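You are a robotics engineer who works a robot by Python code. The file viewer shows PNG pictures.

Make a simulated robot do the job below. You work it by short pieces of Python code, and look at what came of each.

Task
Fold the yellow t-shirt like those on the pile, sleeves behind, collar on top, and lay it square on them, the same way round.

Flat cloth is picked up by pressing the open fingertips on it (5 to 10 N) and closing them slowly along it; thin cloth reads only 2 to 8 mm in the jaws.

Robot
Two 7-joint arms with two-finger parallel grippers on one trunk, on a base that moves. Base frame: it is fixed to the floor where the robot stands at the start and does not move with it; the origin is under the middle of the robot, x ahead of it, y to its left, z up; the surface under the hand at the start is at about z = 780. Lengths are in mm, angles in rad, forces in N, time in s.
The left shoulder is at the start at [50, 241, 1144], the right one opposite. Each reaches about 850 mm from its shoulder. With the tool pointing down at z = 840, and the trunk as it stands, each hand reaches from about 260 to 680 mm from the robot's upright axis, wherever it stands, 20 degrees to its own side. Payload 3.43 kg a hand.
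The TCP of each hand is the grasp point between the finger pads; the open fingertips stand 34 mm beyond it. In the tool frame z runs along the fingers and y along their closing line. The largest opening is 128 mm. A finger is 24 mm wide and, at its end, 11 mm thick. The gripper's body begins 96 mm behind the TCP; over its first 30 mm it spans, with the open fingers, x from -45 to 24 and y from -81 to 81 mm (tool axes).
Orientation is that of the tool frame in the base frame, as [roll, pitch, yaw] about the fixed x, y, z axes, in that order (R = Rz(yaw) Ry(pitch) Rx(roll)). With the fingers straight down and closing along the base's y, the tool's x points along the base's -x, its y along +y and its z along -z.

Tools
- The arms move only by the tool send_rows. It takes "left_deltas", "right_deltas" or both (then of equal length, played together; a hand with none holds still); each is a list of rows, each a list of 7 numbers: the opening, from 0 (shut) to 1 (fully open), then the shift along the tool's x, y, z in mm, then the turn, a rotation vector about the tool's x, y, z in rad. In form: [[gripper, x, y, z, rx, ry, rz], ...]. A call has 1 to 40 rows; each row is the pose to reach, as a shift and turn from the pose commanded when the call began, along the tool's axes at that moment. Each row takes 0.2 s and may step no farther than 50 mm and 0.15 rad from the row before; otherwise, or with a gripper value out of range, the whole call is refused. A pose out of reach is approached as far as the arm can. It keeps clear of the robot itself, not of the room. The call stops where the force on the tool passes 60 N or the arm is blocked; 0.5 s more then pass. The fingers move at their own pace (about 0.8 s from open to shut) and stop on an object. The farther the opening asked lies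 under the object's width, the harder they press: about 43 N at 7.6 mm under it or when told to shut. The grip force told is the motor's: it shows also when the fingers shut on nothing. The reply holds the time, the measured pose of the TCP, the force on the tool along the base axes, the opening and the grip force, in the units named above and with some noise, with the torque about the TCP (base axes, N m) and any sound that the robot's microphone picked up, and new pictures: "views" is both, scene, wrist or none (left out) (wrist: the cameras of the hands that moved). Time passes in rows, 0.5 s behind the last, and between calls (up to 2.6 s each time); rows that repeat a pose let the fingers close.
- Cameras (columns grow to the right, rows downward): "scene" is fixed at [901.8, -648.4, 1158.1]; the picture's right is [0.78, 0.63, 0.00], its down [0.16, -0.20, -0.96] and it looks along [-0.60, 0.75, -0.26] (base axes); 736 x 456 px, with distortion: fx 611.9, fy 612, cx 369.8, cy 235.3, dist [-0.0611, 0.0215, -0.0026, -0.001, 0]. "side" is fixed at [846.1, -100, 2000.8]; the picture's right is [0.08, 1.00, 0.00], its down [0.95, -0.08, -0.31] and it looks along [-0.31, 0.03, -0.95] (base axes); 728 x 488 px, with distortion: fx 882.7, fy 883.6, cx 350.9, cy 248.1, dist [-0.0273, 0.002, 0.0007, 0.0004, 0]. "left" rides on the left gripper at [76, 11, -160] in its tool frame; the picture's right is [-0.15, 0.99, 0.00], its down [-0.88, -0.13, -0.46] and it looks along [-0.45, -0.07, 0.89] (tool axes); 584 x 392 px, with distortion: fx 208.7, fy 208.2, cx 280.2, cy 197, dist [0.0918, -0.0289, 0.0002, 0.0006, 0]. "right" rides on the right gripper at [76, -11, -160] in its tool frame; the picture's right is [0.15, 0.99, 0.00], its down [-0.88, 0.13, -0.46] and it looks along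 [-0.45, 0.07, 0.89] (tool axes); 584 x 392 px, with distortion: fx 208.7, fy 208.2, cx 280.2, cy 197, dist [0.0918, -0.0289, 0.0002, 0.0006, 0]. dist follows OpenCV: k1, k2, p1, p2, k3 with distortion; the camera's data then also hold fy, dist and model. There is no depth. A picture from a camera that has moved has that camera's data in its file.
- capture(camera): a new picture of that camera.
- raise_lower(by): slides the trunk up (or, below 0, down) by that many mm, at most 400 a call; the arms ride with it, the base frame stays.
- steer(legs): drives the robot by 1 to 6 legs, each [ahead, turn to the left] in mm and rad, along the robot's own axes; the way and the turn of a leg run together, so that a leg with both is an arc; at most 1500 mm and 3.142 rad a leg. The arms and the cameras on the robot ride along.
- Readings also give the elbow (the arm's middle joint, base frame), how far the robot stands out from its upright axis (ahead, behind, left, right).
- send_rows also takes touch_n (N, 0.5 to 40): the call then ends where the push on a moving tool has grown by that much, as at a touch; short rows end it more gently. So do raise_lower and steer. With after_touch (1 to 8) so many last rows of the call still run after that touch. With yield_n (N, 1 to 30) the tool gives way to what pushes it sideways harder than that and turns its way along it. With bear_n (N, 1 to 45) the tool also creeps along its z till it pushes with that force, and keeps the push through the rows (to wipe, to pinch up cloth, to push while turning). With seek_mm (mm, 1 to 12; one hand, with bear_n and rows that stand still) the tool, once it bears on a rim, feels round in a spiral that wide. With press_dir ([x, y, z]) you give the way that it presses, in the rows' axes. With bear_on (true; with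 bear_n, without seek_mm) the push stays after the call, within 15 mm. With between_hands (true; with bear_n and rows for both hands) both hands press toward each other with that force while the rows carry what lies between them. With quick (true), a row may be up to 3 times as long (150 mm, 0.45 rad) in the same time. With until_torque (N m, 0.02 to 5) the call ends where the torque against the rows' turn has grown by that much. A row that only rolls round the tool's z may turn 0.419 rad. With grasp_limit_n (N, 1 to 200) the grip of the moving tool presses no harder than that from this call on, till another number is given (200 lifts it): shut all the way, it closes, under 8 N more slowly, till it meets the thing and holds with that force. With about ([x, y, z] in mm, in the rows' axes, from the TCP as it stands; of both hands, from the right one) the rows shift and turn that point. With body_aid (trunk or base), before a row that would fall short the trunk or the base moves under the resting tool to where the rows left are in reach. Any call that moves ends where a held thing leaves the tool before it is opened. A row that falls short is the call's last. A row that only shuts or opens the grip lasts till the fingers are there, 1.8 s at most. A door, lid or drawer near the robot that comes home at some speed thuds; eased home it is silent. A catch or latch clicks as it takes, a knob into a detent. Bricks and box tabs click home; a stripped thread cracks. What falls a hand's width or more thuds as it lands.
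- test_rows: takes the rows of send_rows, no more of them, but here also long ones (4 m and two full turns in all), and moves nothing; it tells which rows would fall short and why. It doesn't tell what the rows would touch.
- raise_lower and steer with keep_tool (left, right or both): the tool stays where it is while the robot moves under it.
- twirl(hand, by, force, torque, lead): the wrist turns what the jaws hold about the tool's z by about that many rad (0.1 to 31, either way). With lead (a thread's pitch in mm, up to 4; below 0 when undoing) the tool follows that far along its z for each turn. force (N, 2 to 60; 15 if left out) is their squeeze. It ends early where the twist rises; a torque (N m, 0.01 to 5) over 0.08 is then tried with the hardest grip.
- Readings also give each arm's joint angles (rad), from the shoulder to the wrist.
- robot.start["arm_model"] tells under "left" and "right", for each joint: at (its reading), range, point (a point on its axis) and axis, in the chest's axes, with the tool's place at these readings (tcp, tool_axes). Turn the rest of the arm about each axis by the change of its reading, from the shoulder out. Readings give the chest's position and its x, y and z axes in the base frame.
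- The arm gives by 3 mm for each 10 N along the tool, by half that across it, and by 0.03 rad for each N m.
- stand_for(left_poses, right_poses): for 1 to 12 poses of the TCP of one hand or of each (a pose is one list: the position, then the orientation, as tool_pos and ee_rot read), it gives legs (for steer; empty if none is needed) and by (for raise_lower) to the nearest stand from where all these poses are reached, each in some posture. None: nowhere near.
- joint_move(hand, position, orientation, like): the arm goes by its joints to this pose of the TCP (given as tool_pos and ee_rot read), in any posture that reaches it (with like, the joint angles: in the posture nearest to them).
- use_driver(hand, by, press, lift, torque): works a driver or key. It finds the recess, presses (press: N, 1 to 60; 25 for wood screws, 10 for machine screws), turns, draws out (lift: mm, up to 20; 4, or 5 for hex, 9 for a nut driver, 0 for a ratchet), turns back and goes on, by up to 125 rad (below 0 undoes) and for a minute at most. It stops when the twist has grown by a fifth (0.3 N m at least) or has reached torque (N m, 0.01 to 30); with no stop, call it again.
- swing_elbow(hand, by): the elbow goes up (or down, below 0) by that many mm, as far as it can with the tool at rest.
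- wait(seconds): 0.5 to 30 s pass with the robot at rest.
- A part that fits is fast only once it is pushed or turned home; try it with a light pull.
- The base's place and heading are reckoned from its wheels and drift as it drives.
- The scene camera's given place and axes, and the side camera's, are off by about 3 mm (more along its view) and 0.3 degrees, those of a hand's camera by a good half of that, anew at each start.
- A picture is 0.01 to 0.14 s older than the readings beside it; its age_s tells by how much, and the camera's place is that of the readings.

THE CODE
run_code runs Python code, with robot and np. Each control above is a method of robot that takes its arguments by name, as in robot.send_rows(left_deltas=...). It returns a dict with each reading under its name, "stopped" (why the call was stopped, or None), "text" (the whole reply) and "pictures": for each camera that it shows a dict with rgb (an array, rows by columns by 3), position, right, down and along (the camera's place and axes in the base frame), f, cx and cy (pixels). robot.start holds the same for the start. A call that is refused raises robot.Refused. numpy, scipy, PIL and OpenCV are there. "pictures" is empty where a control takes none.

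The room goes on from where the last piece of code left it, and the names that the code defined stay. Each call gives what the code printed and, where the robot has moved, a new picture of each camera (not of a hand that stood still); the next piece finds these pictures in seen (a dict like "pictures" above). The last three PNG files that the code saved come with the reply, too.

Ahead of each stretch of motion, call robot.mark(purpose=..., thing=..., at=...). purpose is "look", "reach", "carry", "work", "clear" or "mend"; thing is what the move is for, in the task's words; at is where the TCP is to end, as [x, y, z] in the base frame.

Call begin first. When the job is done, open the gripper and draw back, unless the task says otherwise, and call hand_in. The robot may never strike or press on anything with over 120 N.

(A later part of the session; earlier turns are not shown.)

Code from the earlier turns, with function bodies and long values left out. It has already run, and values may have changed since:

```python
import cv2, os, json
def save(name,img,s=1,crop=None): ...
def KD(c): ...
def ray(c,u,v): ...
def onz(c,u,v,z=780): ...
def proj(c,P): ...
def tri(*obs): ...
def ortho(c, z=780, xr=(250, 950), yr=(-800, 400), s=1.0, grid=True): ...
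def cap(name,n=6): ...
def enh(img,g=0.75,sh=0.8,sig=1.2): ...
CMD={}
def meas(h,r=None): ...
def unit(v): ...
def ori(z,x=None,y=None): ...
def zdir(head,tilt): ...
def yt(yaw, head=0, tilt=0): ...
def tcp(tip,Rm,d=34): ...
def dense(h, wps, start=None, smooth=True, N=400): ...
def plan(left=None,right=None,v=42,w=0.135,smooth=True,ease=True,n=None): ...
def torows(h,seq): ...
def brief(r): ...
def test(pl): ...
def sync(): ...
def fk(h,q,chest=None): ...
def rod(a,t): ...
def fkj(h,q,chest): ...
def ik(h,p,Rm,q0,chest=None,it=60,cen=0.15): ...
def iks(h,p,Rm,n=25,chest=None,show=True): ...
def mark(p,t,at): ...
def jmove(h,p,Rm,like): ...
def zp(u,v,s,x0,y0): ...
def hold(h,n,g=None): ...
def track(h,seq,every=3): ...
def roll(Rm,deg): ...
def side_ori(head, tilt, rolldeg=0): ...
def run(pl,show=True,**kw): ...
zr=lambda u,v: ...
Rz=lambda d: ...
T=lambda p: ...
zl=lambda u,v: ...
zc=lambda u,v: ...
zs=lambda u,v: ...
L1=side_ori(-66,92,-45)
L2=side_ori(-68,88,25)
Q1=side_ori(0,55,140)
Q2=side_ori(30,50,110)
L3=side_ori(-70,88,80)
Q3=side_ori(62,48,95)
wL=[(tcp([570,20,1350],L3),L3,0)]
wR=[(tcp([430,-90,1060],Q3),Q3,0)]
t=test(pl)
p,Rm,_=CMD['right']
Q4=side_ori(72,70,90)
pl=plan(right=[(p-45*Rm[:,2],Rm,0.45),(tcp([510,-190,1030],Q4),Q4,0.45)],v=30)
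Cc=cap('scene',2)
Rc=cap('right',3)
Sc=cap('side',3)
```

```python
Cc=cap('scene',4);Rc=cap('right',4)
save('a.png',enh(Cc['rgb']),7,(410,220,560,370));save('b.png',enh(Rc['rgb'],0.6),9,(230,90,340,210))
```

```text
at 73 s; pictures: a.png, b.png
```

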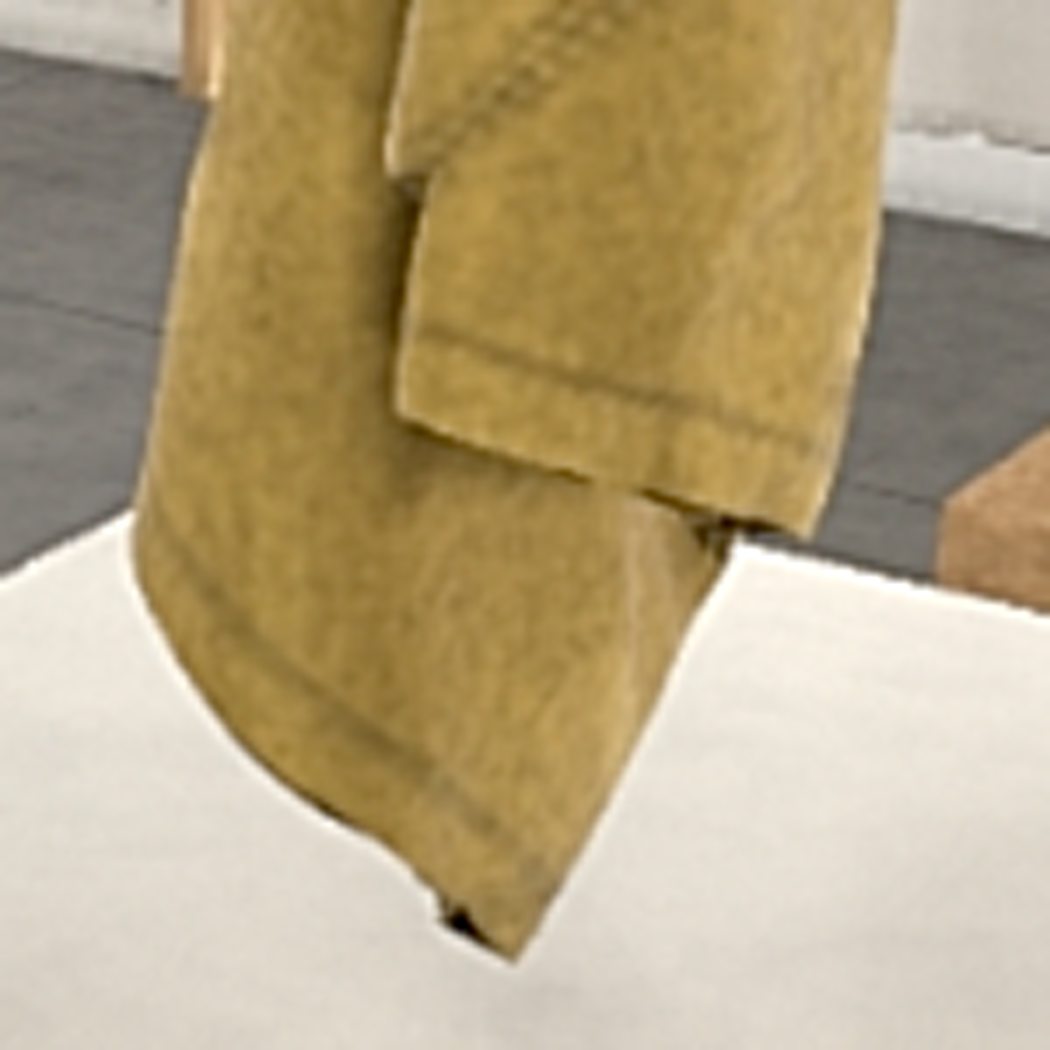

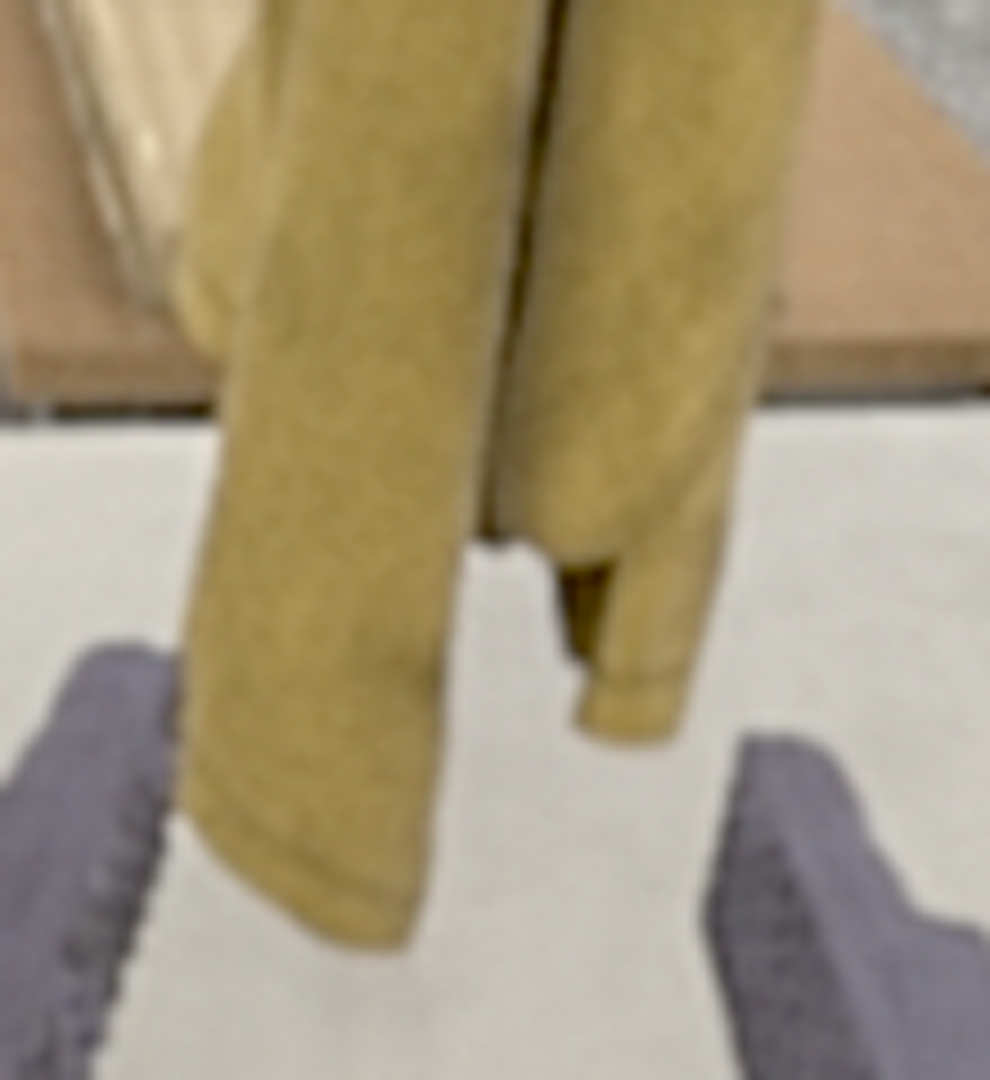

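```python
zc=lambda u,v:zp(u,v,7,410,220);zr=lambda u,v:zp(u,v,9,230,90)
o,dd=ray(Cc,*zc(515,965))
for t in range(740,880,15):
    P=o+t*dd;print(P.round(),((proj(Rc,P)[0]-[230,90])*9).round(),round(np.linalg.norm(P-[569,20,1350])))
print('lobe',tri((Cc,*zc(135,570)),(Rc,*zr(185,810))))
print('lobe2',tri((Cc,*zc(270,780)),(Rc,*zr(370,950))))
print('cuff',tri((Cc,*zc(400,412)),(Rc,*zr(620,742))))
```

```text
[598. -58. 832.] [547. 987.] 524
[591. -46. 826.] [505. 972.] 529
[585. -34. 819.] [465. 957.] 534
[579. -22. 813.] [427. 943.] 539
[573. -10. 806.] [390. 929.] 545
[567.   2. 799.] [355. 916.] 551
[561.  14. 793.] [321. 904.] 557
[554.  26. 786.] [289. 892.] 564
[548.  38. 780.] [258. 880.] 571
[542.  50. 773.] [228. 869.] 578
lobe (array([508.8, -36.8, 878.1]), [3.4, 3.4])
lobe2 (array([549.3, -58. , 853.5]), [0.7, 0.7])
cuff (array([584.7, -82.4, 934.8]), [0.2, 0.2])
at 73 s; pictures: none, as the robot has not moved
```

```python
L4=side_ori(-70,88,80);Q5=side_ori(50,98,90)
wL=[(tcp([570,70,1485],L4),L4,0)]
wR=[(tcp([510,-60,945],Q5),Q5,0.45)]
pl=plan(left=wL,right=wR,w=0.08,v=20);track('right',pl['right']);track('left',pl['left'],9);t=test(pl)
if 'every row' in t['text']:
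    mark('reach','hem corner of the yellow t-shirt',tcp([580,26,960],Q5))
    r=run(pl);robot.wait(seconds=2)
    Cc=cap('scene',2);Rc=cap('right',2)
    save('a.png',enh(Cc['rgb']),5,(380,100,600,320));save('b.png',enh(Rc['rgb'],0.6),5,(160,20,400,240))
```

```text
right 0 [ 1.38  1.31 -1.45  1.76 -0.45  0.81 -1.34] 0.0 elb [ 147. -536. 1129.] wr [ 425. -424. 1111.]
  right 3 [ 1.07  1.3  -1.34  1.93 -0.2   0.47 -1.69] 0.0 elb [ 142. -534. 1099.] wr [ 391. -376. 1040.]
  right 6 [ 0.51  1.11 -0.92  1.99  0.07  0.25 -2.19] 0.0 elb [ 135. -512. 1018.] wr [ 360. -319.  967.]
  right 9 [ 0.16  0.78 -0.63  1.96 -0.15  0.21 -2.26] 0.0 elb [ 102. -451.  921.] wr [ 338. -265.  907.]
  left 0 [ 1.73  0.72 -1.07  1.45 -0.84  0.77 -0.36] 0.0 elb [ 289.  433. 1193.] wr [ 478.  276. 1367.]
  left 9 [ 2.01  0.56 -1.01  0.97 -0.82  1.11 -0.36] 0.0 elb [ 291.  392. 1269.] wr [ 478.  324. 1494.]
10 rows: every row is in reach
t=75.3 stopped=None
 left tcp [ 557.  101. 1487.] tip [ 569.   69. 1486.] F [-1.0, 0.9, 0.1] gap 2.7 gf 11.3 q [2.016, 0.565, -1.021, 0.969, -0.812, 1.108, -0.353]
 right tcp [488. -86. 940.] tip [509. -61. 944.] F [-1.4, 0.8, 0.6] gap 58.0 gf 0.0 q [0.244, 0.852, -0.759, 1.953, 0.339, 0.232, -2.705]
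at 79 s; pictures: scene, right, left, side, a.png, b.png
```

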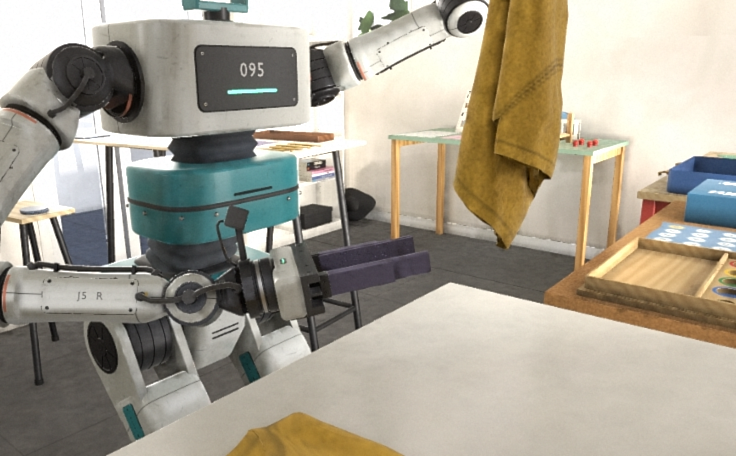

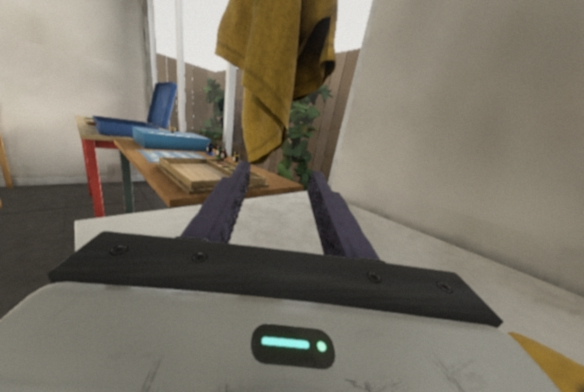

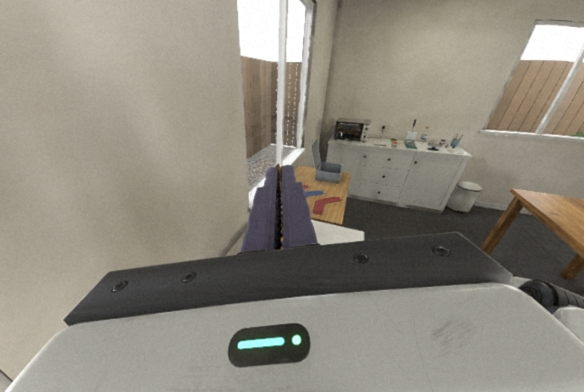

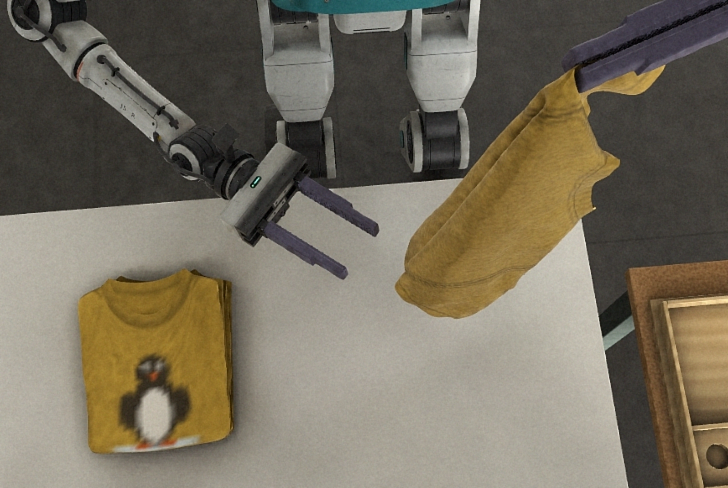

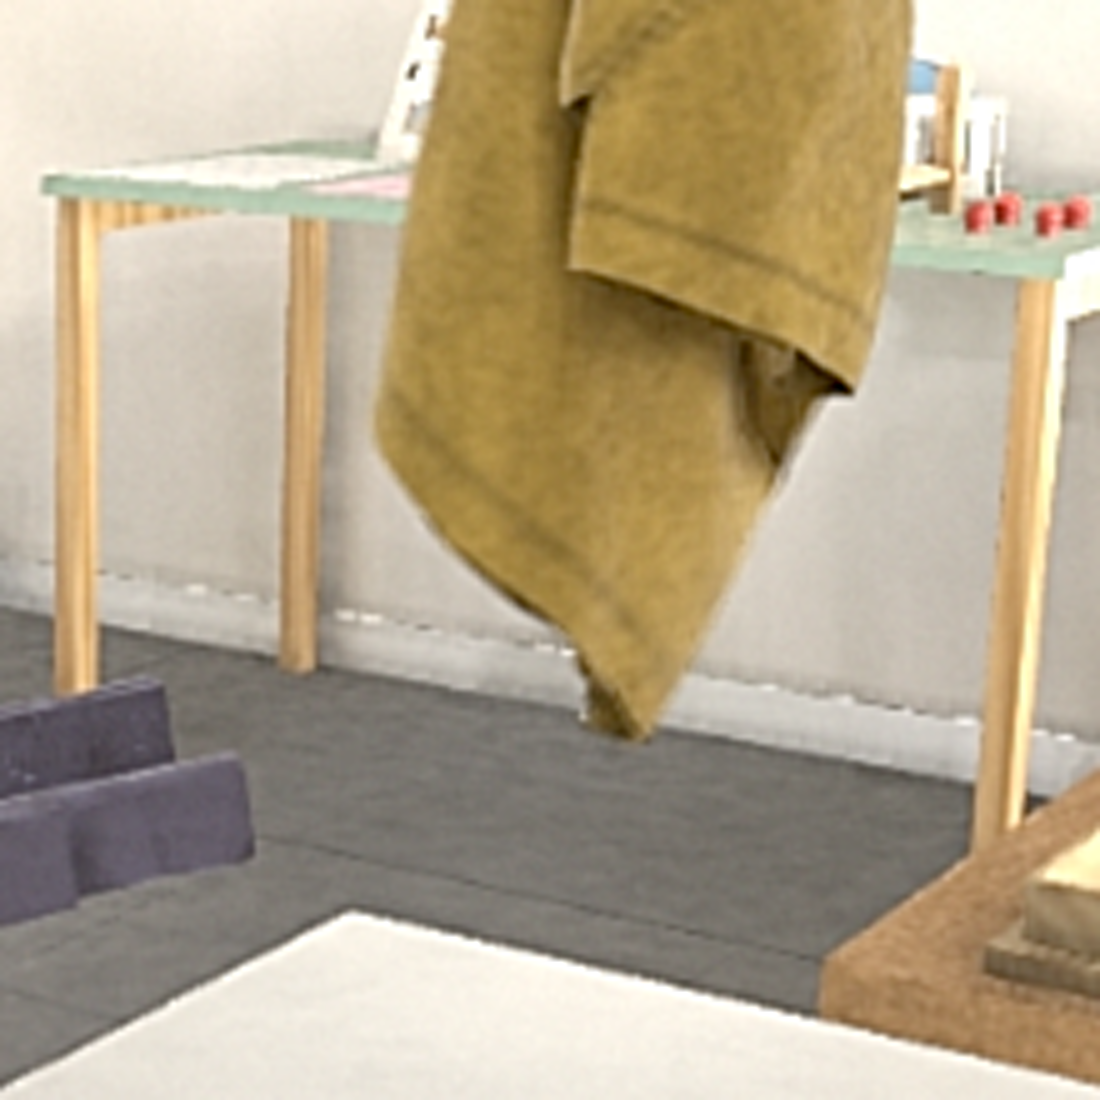

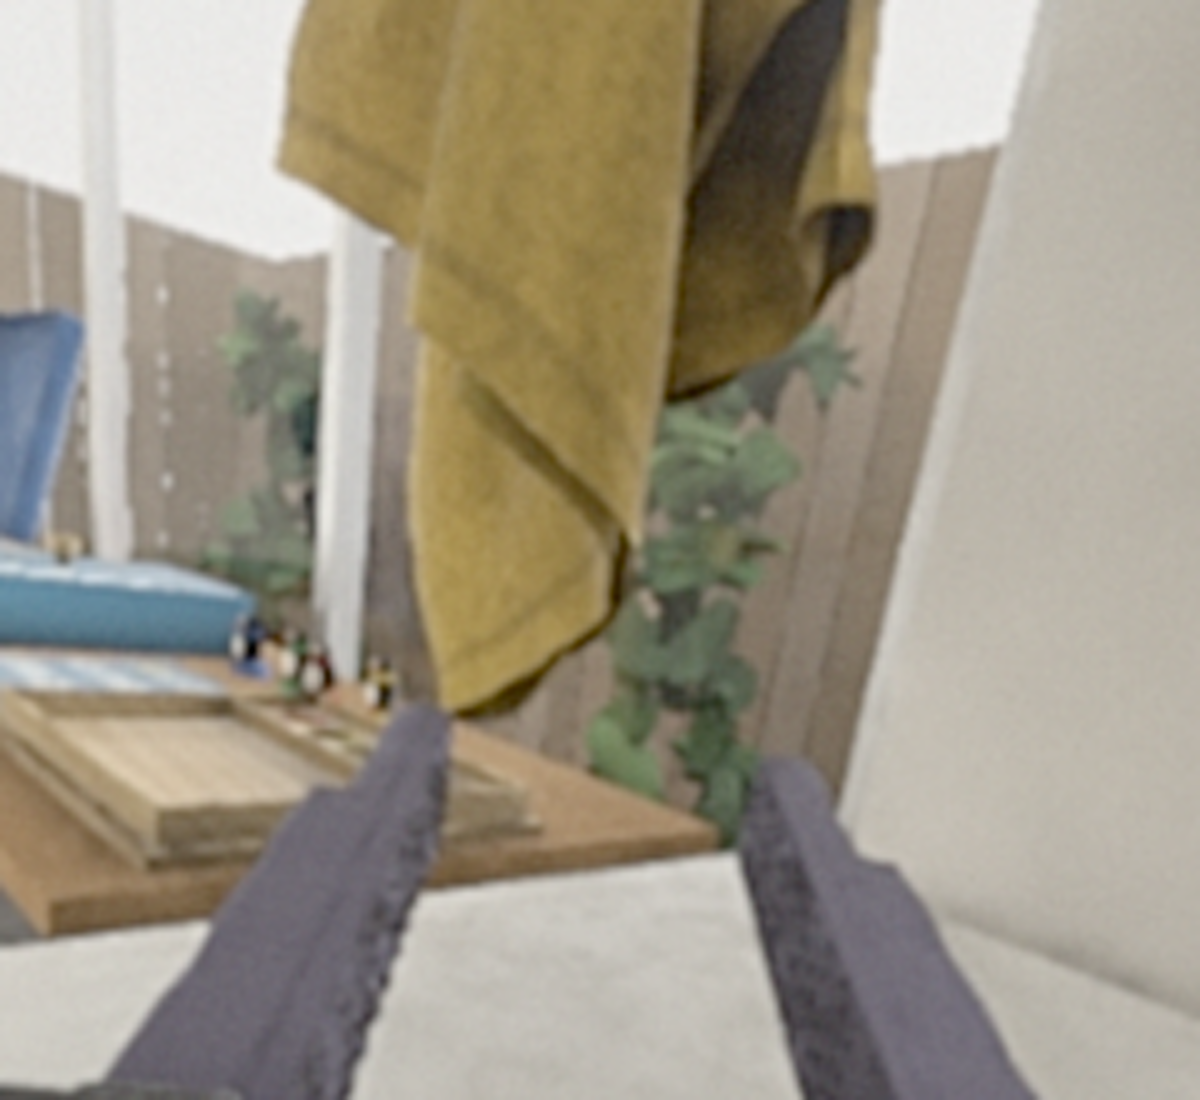

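```python
Cc=cap('scene',4);Rc=cap('right',4)
save('a.png',enh(Cc['rgb']),9,(440,150,560,265));save('b.png',enh(Rc['rgb'],0.6),9,(205,40,315,180))
zc=lambda u,v:zp(u,v,5,380,100);zr=lambda u,v:zp(u,v,5,160,20)
print('B',tri((Cc,*zc(645,740)),(Rc,*zr(448,712))),tri((Cc,*zc(590,722)),(Rc,*zr(448,712))))
print('hem',tri((Cc,*zc(570,640)),(Rc,*zr(615,600))))
print('lobe',tri((Cc,*zc(460,560)),(Rc,*zr(635,540))),tri((Cc,*zc(378,440)),(Rc,*zr(412,325))))
print('seam',tri((Cc,*zc(745,530)),(Rc,*zr(412,480))))
```

```text
B (array([559. ,  72.1, 930.1]), [0.1, 0.1]) (array([549.4,  58.4, 934.7]), [1.5, 1.5])
hem (array([567.2,   9.4, 973. ]), [1.6, 1.6])
lobe (array([548.8, -13.9, 991.7]), [1.2, 1.2]) (array([ 505.1,   15.9, 1019.4]), [6.8, 6.8])
seam (array([564.9, 110.1, 989.4]), [8.0, 8.0])
at 79 s; pictures: a.png, b.png
```

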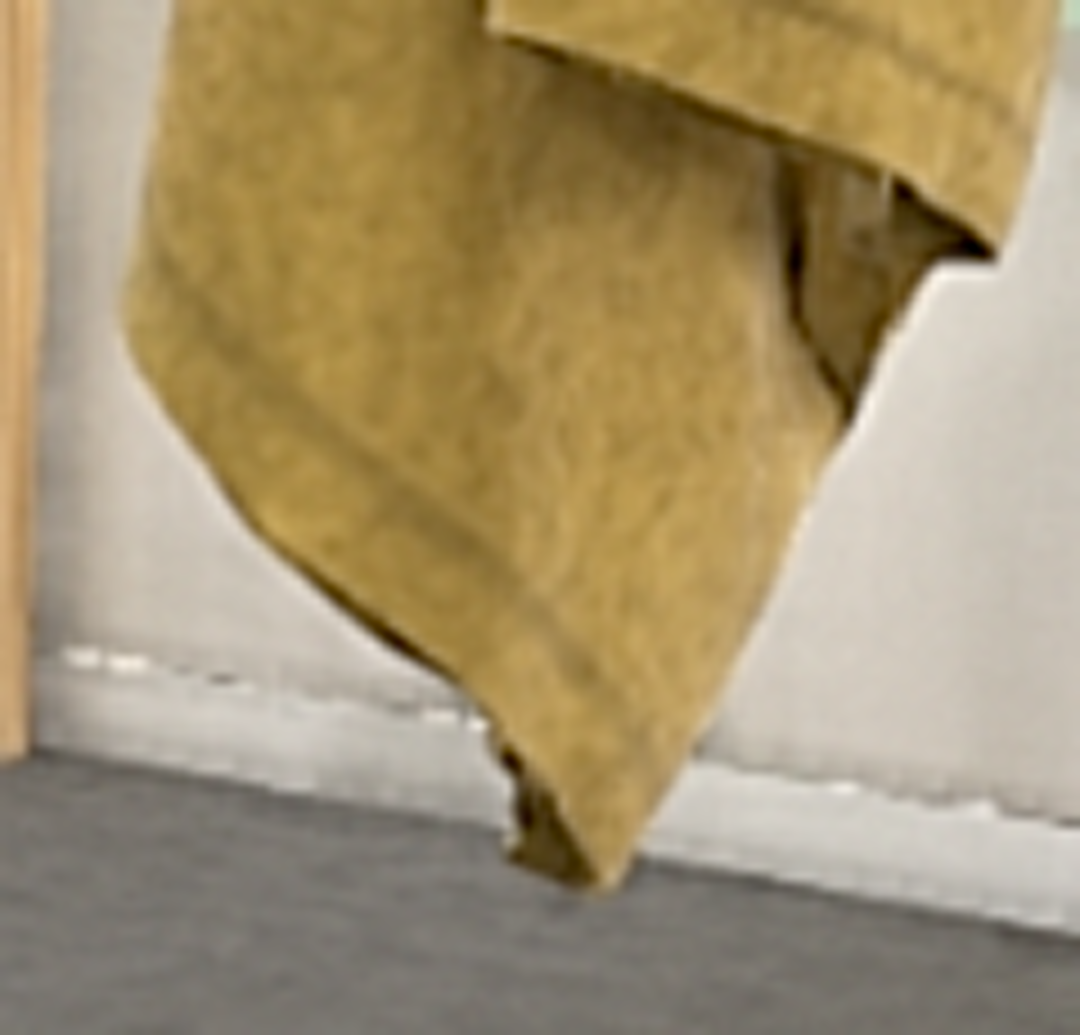

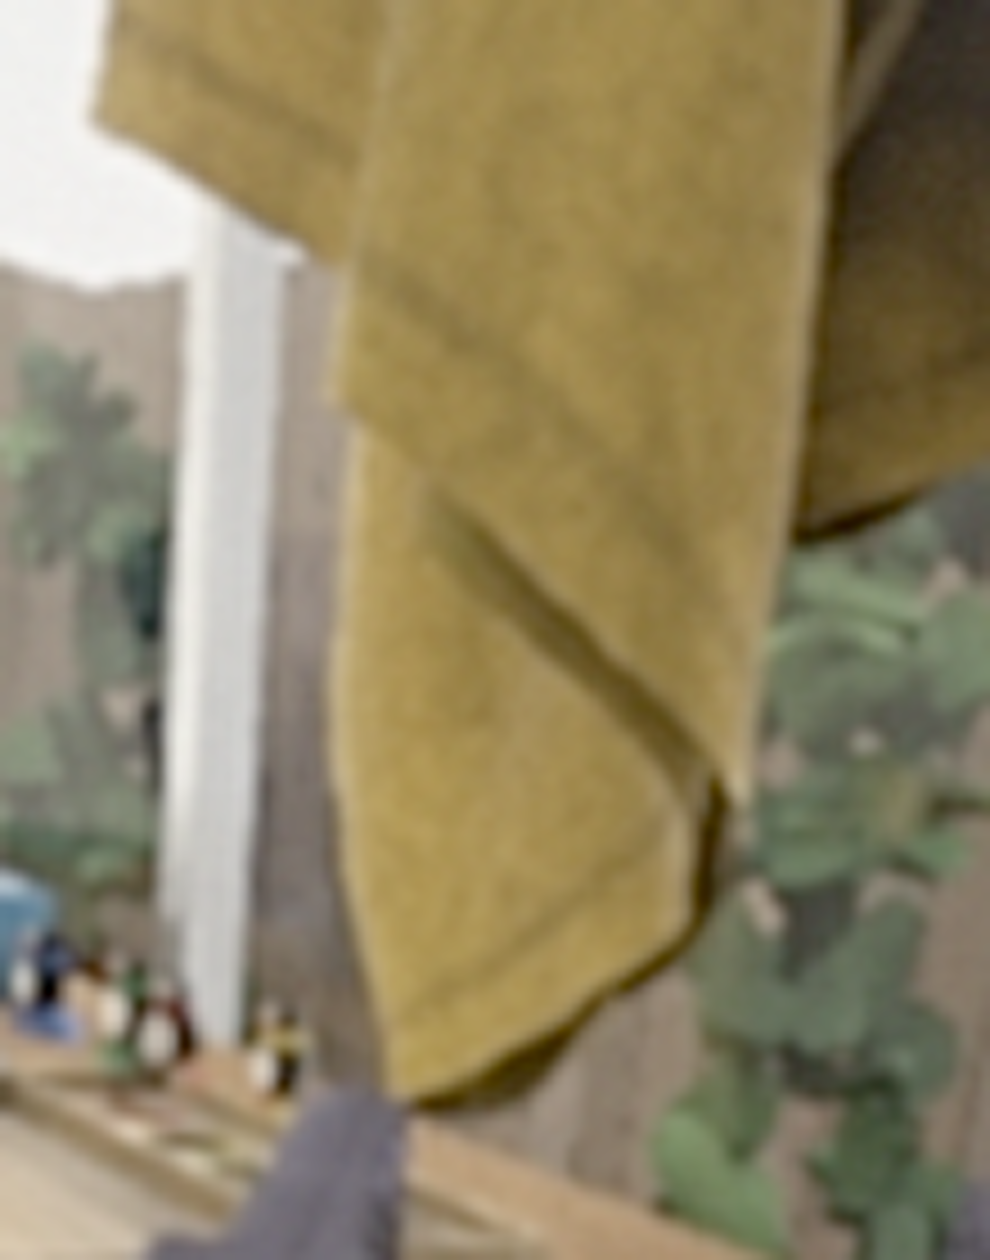

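```python
print(sorted(os.listdir('pics'))[-12:])
tipL=CMD['left'][0]+34*CMD['left'][1][:,2]
zr=lambda u,v:zp(u,v,9,205,40)
for nm,uv in(('A',(92,125)),('hem',(335,268)),('seam',(118,5))):
    o,dd=ray(Rc,*zr(*uv));print(nm)
    for t in range(240,420,25):
        P=o+t*dd;print('  ',P.round(),round(np.linalg.norm(P-tipL)),proj(Cc,P)[0].round())
```

```text
['210_scene.json', '210_scene.png', '211_scene.json', '211_scene.png', '212_right.json', '212_right.png', '213_right.json', '213_right.png', '214_right.json', '214_right.png', '215_right.json', '215_right.png']
A
   [ 467.    5. 1042.] 460 [425. 163.]
   [ 477.   27. 1047.] 450 [441. 158.]
   [ 487.   50. 1052.] 441 [457. 153.]
   [ 497.   72. 1057.] 434 [472. 148.]
   [ 508.   94. 1063.] 428 [487. 143.]
   [ 518.  116. 1068.] 423 [502. 138.]
   [ 528.  139. 1073.] 420 [516. 133.]
   [ 538.  161. 1078.] 418 [530. 129.]
hem
   [ 489.   -5. 1035.] 463 [435. 171.]
   [ 502.   16. 1040.] 454 [452. 166.]
   [ 514.   38. 1044.] 446 [470. 162.]
   [ 527.   59. 1049.] 439 [486. 157.]
   [ 539.   80. 1053.] 433 [503. 153.]
   [ 551.  101. 1058.] 429 [519. 149.]
   [ 564.  122. 1062.] 426 [535. 144.]
   [ 576.  144. 1067.] 425 [550. 140.]
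seam
   [ 468.    2. 1051.] 450 [424. 156.]
   [ 478.   24. 1058.] 439 [441. 150.]
   [ 489.   46. 1064.] 430 [456. 144.]
   [ 499.   68. 1070.] 421 [472. 138.]
   [ 509.   90. 1076.] 414 [487. 133.]
   [ 519.  112. 1083.] 408 [502. 127.]
   [ 529.  134. 1089.] 403 [516. 122.]
   [ 540.  156. 1095.] 400 [530. 117.]
at 79 s; pictures: none, as the robot has not moved
```

```python
fs=sorted(os.listdir('pics'),key=lambda s:int(s.split('_')[0]))
for f in [f for f in fs if f.endswith('right.json')][-16:]:
    j=json.load(open('pics/'+f));print(f,str(j)[:150])
```

```text
180_right.json {'position': [379.7, -170.8, 1245.5], 'right': [0.9002, -0.4334, 0.0447], 'down': [-0.3905, -0.8482, -0.3577], 'along': [0.1929, 0.3045, -0.9328], 'f'
185_right.json {'position': [449.3, -335.4, 1166.3], 'right': [0.9559, -0.2577, 0.1406], 'down': [-0.099, -0.7339, -0.6721], 'along': [0.2764, 0.6285, -0.7271], 'f':
186_right.json {'position': [449.3, -335.4, 1166.3], 'right': [0.956, -0.2577, 0.1406], 'down': [-0.099, -0.7339, -0.6721], 'along': [0.2764, 0.6285, -0.7271], 'f': 
187_right.json {'position': [449.3, -335.4, 1166.3], 'right': [0.9559, -0.2578, 0.1406], 'down': [-0.099, -0.7338, -0.6721], 'along': [0.2764, 0.6285, -0.7271], 'f':
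191_right.json {'position': [449.3, -335.4, 1166.3], 'right': [0.9559, -0.2578, 0.1406], 'down': [-0.099, -0.7338, -0.6721], 'along': [0.2764, 0.6285, -0.7271], 'f':
196_right.json {'position': [449.3, -335.4, 1166.3], 'right': [0.9559, -0.2578, 0.1406], 'down': [-0.099, -0.7338, -0.6721], 'along': [0.2764, 0.6285, -0.7271], 'f':
197_right.json {'position': [449.3, -335.4, 1166.3], 'right': [0.9559, -0.2578, 0.1406], 'down': [-0.099, -0.7338, -0.6721], 'along': [0.2764, 0.6285, -0.7271], 'f':
198_right.json {'position': [449.3, -335.4, 1166.3], 'right': [0.9559, -0.2578, 0.1406], 'down': [-0.099, -0.7338, -0.6721], 'along': [0.2764, 0.6285, -0.7271], 'f':
199_right.json {'position': [449.3, -335.4, 1166.3], 'right': [0.9559, -0.2578, 0.1406], 'down': [-0.099, -0.7338, -0.6721], 'along': [0.2764, 0.6285, -0.7271], 'f':
205_right.json {'position': [370.2, -208.7, 991.6], 'right': [0.7479, -0.6475, 0.1463], 'down': [-0.1058, -0.3338, -0.9367], 'along': [0.6553, 0.6851, -0.3182], 'f':
206_right.json {'position': [370.2, -208.7, 991.6], 'right': [0.7479, -0.6475, 0.1463], 'down': [-0.1058, -0.3338, -0.9367], 'along': [0.6553, 0.6851, -0.3182], 'f':
207_right.json {'position': [370.2, -208.7, 991.6], 'right': [0.7479, -0.6475, 0.1463], 'down': [-0.1058, -0.3338, -0.9367], 'along': [0.6553, 0.6851, -0.3182], 'f':
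212_right.json {'position': [370.2, -208.7, 991.6], 'right': [0.7479, -0.6475, 0.1463], 'down': [-0.1058, -0.3338, -0.9367], 'along': [0.6553, 0.6851, -0.3182], 'f':
213_right.json {'position': [370.2, -208.7, 991.6], 'right': [0.7479, -0.6475, 0.1463], 'down': [-0.1058, -0.3338, -0.9367], 'along': [0.6553, 0.6851, -0.3182], 'f':
214_right.json {'position': [370.2, -208.7, 991.6], 'right': [0.7479, -0.6475, 0.1463], 'down': [-0.1058, -0.3338, -0.9367], 'along': [0.6553, 0.6851, -0.3182], 'f':
215_right.json {'position': [370.2, -208.7, 991.6], 'right': [0.7479, -0.6475, 0.1463], 'down': [-0.1058, -0.3338, -0.9367], 'along': [0.6553, 0.6851, -0.3182], 'f':
at 79 s; pictures: none, as the robot has not moved
```

```python
Ro=json.load(open('pics/199_right.json'));Ro['position']=np.array(Ro['position'])+[0,49,136]
for uv in((180,295),(205,355)): print(tri((Rc,*zr(92,125)),(Ro,*zp(*uv,9,230,90))))
A0=np.array([513,105,1065.])
ang=100;newtip=np.array([570,40,1430.])
T=lambda p:newtip+Rz(ang)@(np.array(p)-tipL)
print('A',T(A0),'hem',T([505,16,1019]),'B',T([555,66,932]))
Lr=Rz(ang)@CMD['left'][1];Lr1=Rz(ang/2)@CMD['left'][1]
wL=[(tcp([575,60,1455],Lr1),Lr1,0),(tcp(newtip,Lr),Lr,0)]
Q6=side_ori(25,98,90);Q61=side_ori(40,98,90)
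wR=[(tcp([480,-90,965],Q61),Q61,0.45),(tcp([460,-85,990],Q6),Q6,0.45)]
pl=plan(left=wL,right=wR,w=0.11);track('left',pl['left']);track('right',pl['right']);test(pl)
```

```text
(array([ 526.6,  133.6, 1071.7]), [1.1, 1.1])
(array([ 525.3,  118.7, 1067.3]), [6.2, 6.2])
A [ 545.42967477  -22.21172814 1010.        ] hem [634.46675021 -14.63550235 964.        ] B [576.54395368  25.92247642 877.        ]
  left 0 [ 2.02  0.6  -1.04  1.06 -0.86  1.04 -0.29] 0.0 elb [ 285.  403. 1267.] wr [ 464.  317. 1492.]
  left 3 [ 2.16  0.75 -1.28  1.46 -1.27  0.74  0.3 ] 0.0 elb [ 246.  438. 1282.] wr [ 392.  266. 1481.]
  left 6 [ 2.32  0.71 -1.44  1.67 -1.87  0.84  1.01] 0.0 elb [ 230.  428. 1315.] wr [ 339.  194. 1470.]
  left 9 [ 2.37  0.52 -1.47  1.71 -2.17  1.22  1.37] 0.0 elb [ 243.  377. 1346.] wr [ 310.  108. 1459.]
  left 12 [ 2.46  0.25 -1.59  1.57 -2.23  1.54  1.56] 0.0 elb [ 242.  299. 1381.] wr [ 308.   13. 1450.]
  left 15 [ 2.53 -0.07 -1.77  1.24 -2.14  1.73  1.65] 0.0 elb [ 230.  199. 1393.] wr [ 330.  -80. 1441.]
  left 16 [ 2.54 -0.13 -1.81  1.16 -2.11  1.75  1.65] 0.0 elb [ 227.  181. 1392.] wr [ 336.  -95. 1440.]
  right 0 [ 0.19  0.83 -0.69  1.98  0.19  0.2  -2.58] 0.0 elb [ 107. -462.  932.] wr [ 334. -266.  909.]
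  right 3 [ 0.01  0.78 -0.51  2.07 -0.13  0.14 -2.33] 0.0 elb [  71. -453.  917.] wr [ 309. -270.  916.]
  right 6 [-0.1   0.74 -0.41  2.16 -0.35  0.07 -2.16] 0.0 elb [  44. -445.  909.] wr [ 286. -267.  923.]
  right 9 [-0.18  0.7  -0.38  2.25 -0.55 -0.04 -2.05] 0.0 elb [  25. -434.  901.] wr [ 263. -253.  932.]
  right 12 [-0.22  0.66 -0.42  2.33 -0.72 -0.2  -1.97] 0.0 elb [  14. -423.  895.] wr [ 240. -231.  941.]
  right 15 [-0.2   0.63 -0.54  2.39 -0.86 -0.39 -1.94] 0.0 elb [  17. -416.  889.] wr [ 221. -203.  951.]
  right 16 [-0.18  0.63 -0.57  2.4  -0.89 -0.44 -1.92] 0.0 elb [  21. -416.  888.] wr [ 218. -198.  952.]
17 rows: every row is in reach
at 79 s; pictures: scene, side
```

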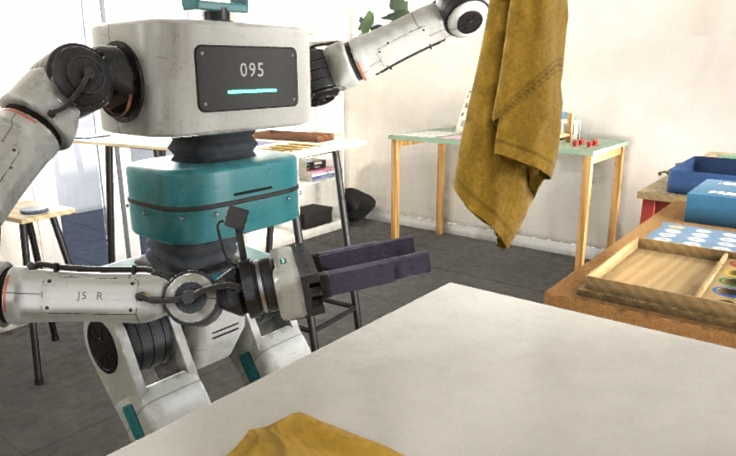

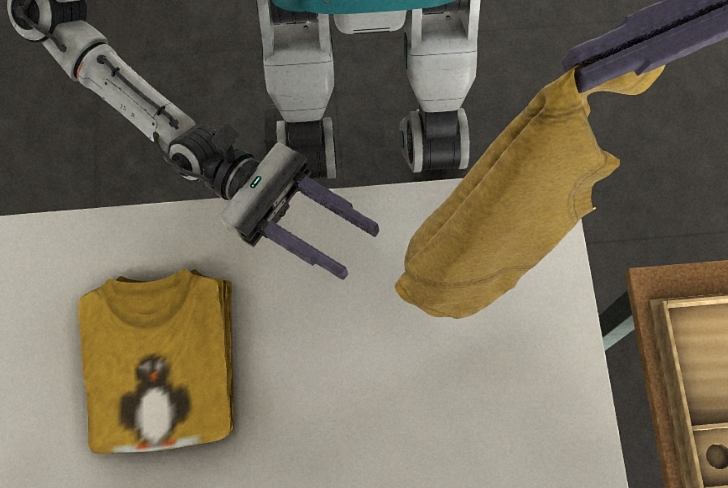

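```python
A0=np.array([526,133,1071.]);newtip=np.array([630,75,1420.])
print('A',T(A0),'hem',T([505,16,1019]),'B',T([555,66,932]))
wL=[(tcp([605,75,1452],Lr1),Lr1,0),(tcp(newtip,Lr),Lr,0)]
wR=[(tcp([490,-55,970],Q61),Q61,0.42),(tcp([485,-25,1000],Q6),Q6,0.4)]
pl=plan(left=wL,right=wR,w=0.1);t=test(pl)
if 'every row' in t['text']:
    mark('reach','hem corner of the yellow t-shirt',tcp(T(A0),Q6))
    r=run(pl);robot.wait(seconds=2.5)
    Cc=cap('scene',2);Rc=cap('right',2)
    save('a.png',enh(Cc['rgb']),5,(400,80,640,340));save('b.png',enh(Rc['rgb'],0.6),5,(160,20,400,240))
```

```text
A [ 575.59763138   20.72862367 1006.        ] hem [694.46675021  20.36449765 954.        ] B [636.54395368  60.92247642 867.        ]
19 rows: every row is in reach
t=83.1 stopped=None
 left tcp [ 600.   58. 1421.] tip [ 629.   75. 1420.] F [-1.8, 1.1, 1.1] gap 2.7 gf 12.0 q [2.449, -0.072, -1.874, 1.117, -2.187, 1.628, 1.632]
 right tcp [454. -40. 995.] tip [ 484.  -26. 1000.] F [-2.3, 2.2, 1.2] gap 51.9 gf 0.1 q [-0.147, 0.246, -0.562, 2.306, -0.469, -0.393, -2.601]
at 86 s; pictures: scene, right, left, side, a.png, b.png
```

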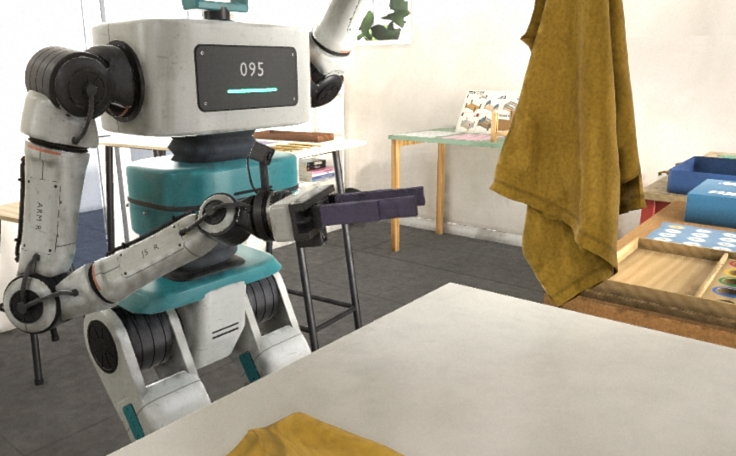

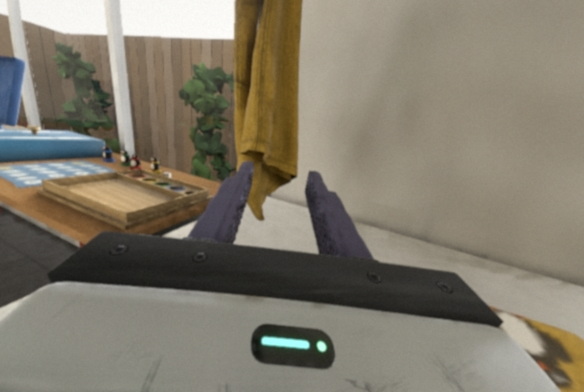

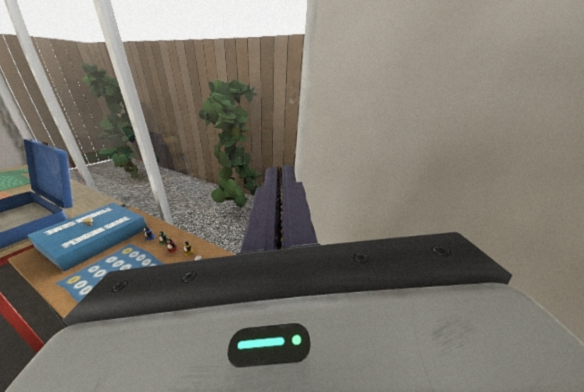

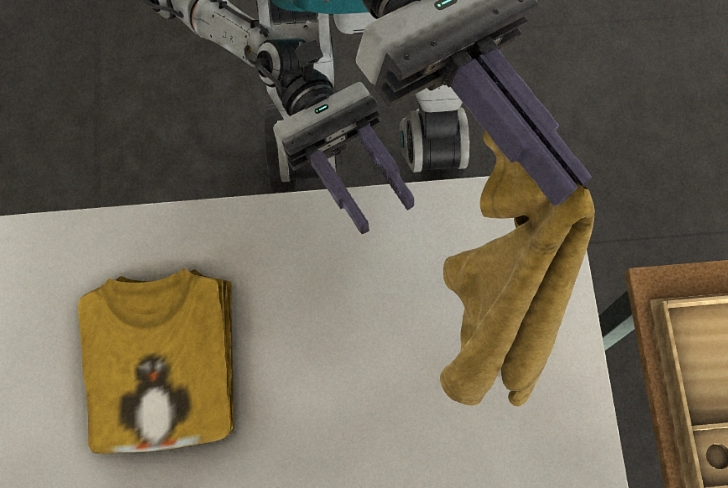

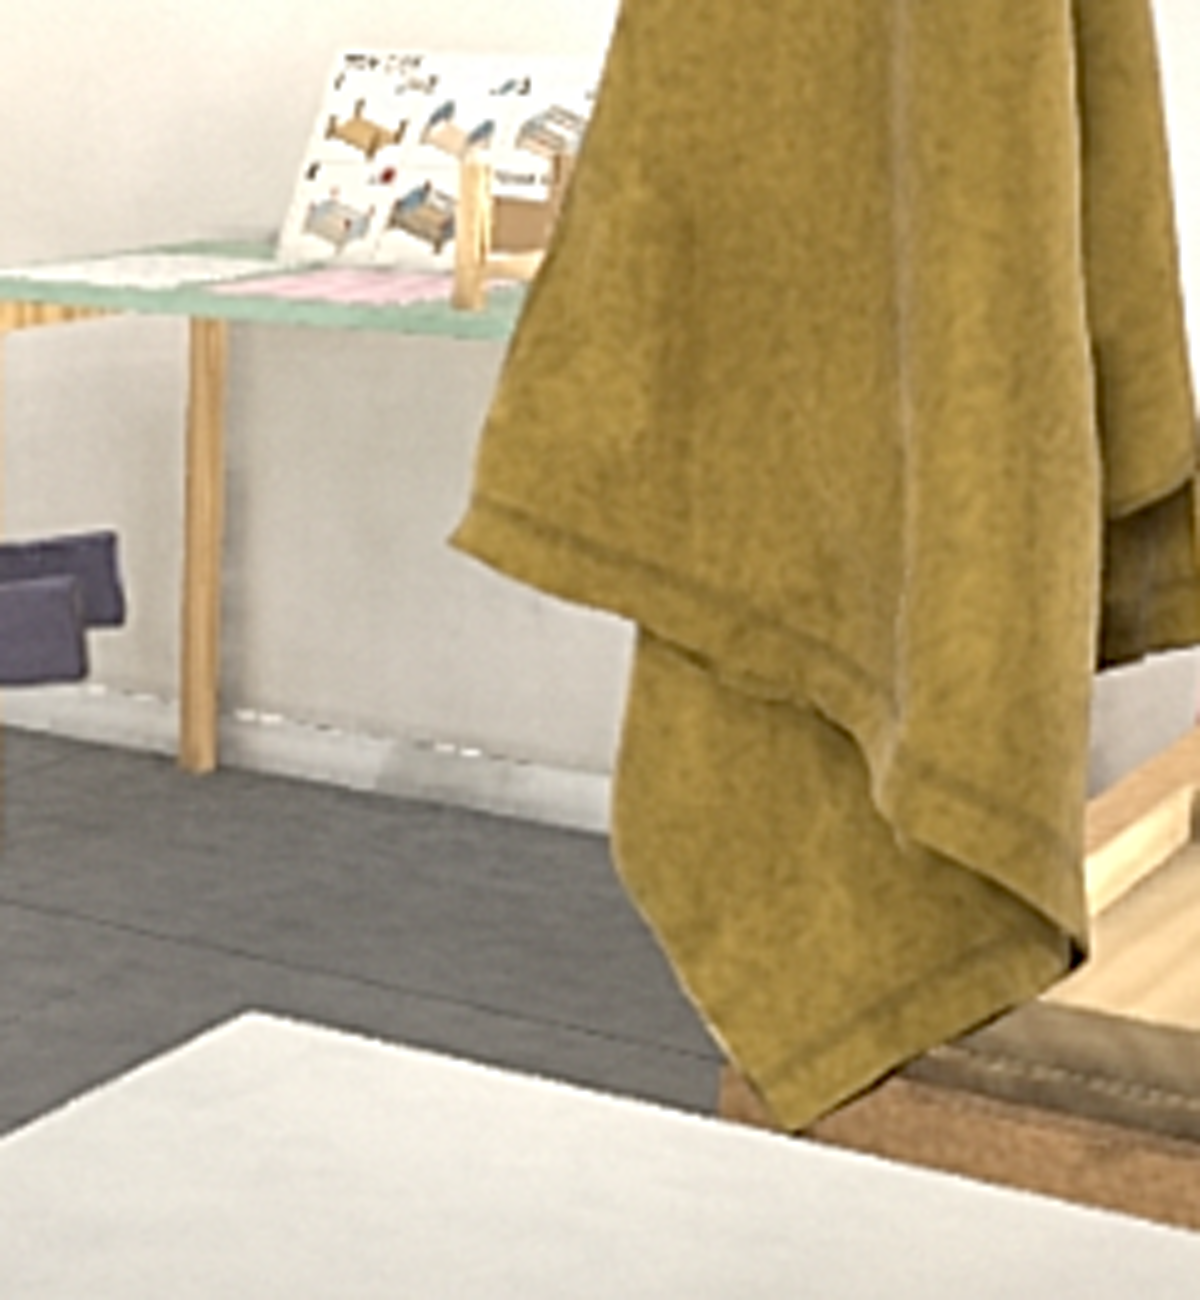

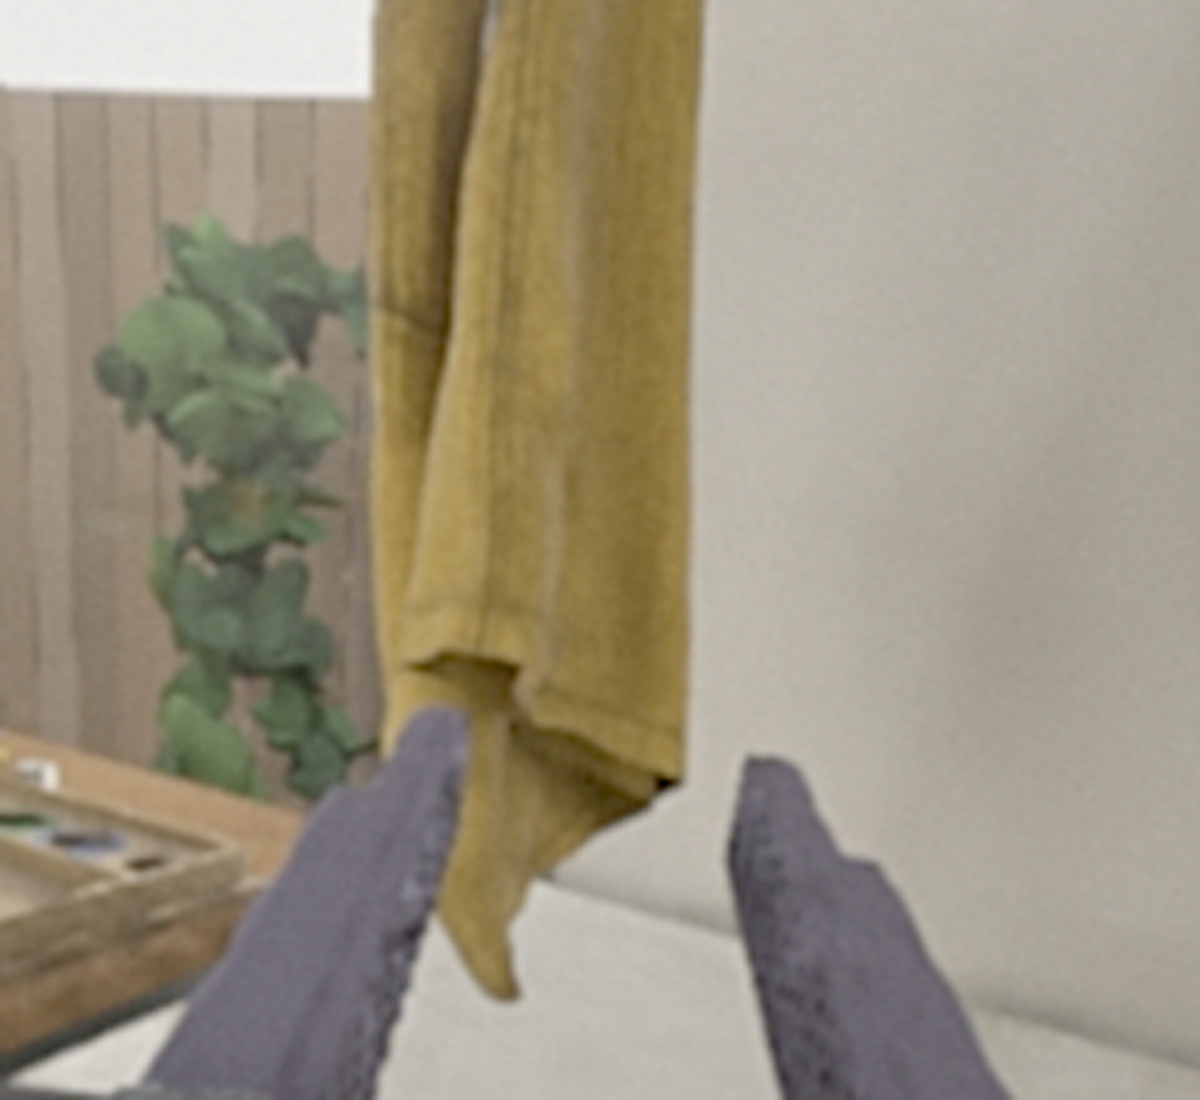

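```python
Cc=cap('scene',2);Rc=cap('right',2);Sc=cap('side',2)
zc=lambda u,v:zp(u,v,5,400,80);zr=lambda u,v:zp(u,v,5,160,20)
A,e=tri((Cc,*zc(448,543)),(Rc,*zr(478,652)));print(A,e,proj(Sc,A))
print('L',tri((Cc,*zc(455,545)),(Rc,*zr(405,668))),'R',tri((Cc,*zc(560,598)),(Rc,*zr(525,668))),tri((Cc,*zc(880,790)),(Rc,*zr(670,770))))
save('a.png',enh(Sc['rgb']),6,(400,180,560,340));save('b.png',enh(Rc['rgb'],0.6),5,(160,20,400,240))
```

```text
[ 542.8   39.4 1012.3] [0.5, 0.5] [[448.35434967 256.98777258]]
L (array([ 535.4,   57. , 1006.8]), [2.0, 2.0]) R (array([ 574.1,   40.6, 1004.1]), [1.6, 1.6]) (array([664.6,  22.4, 969.3]), [3.3, 3.3])
at 86 s; pictures: a.png, b.png
```

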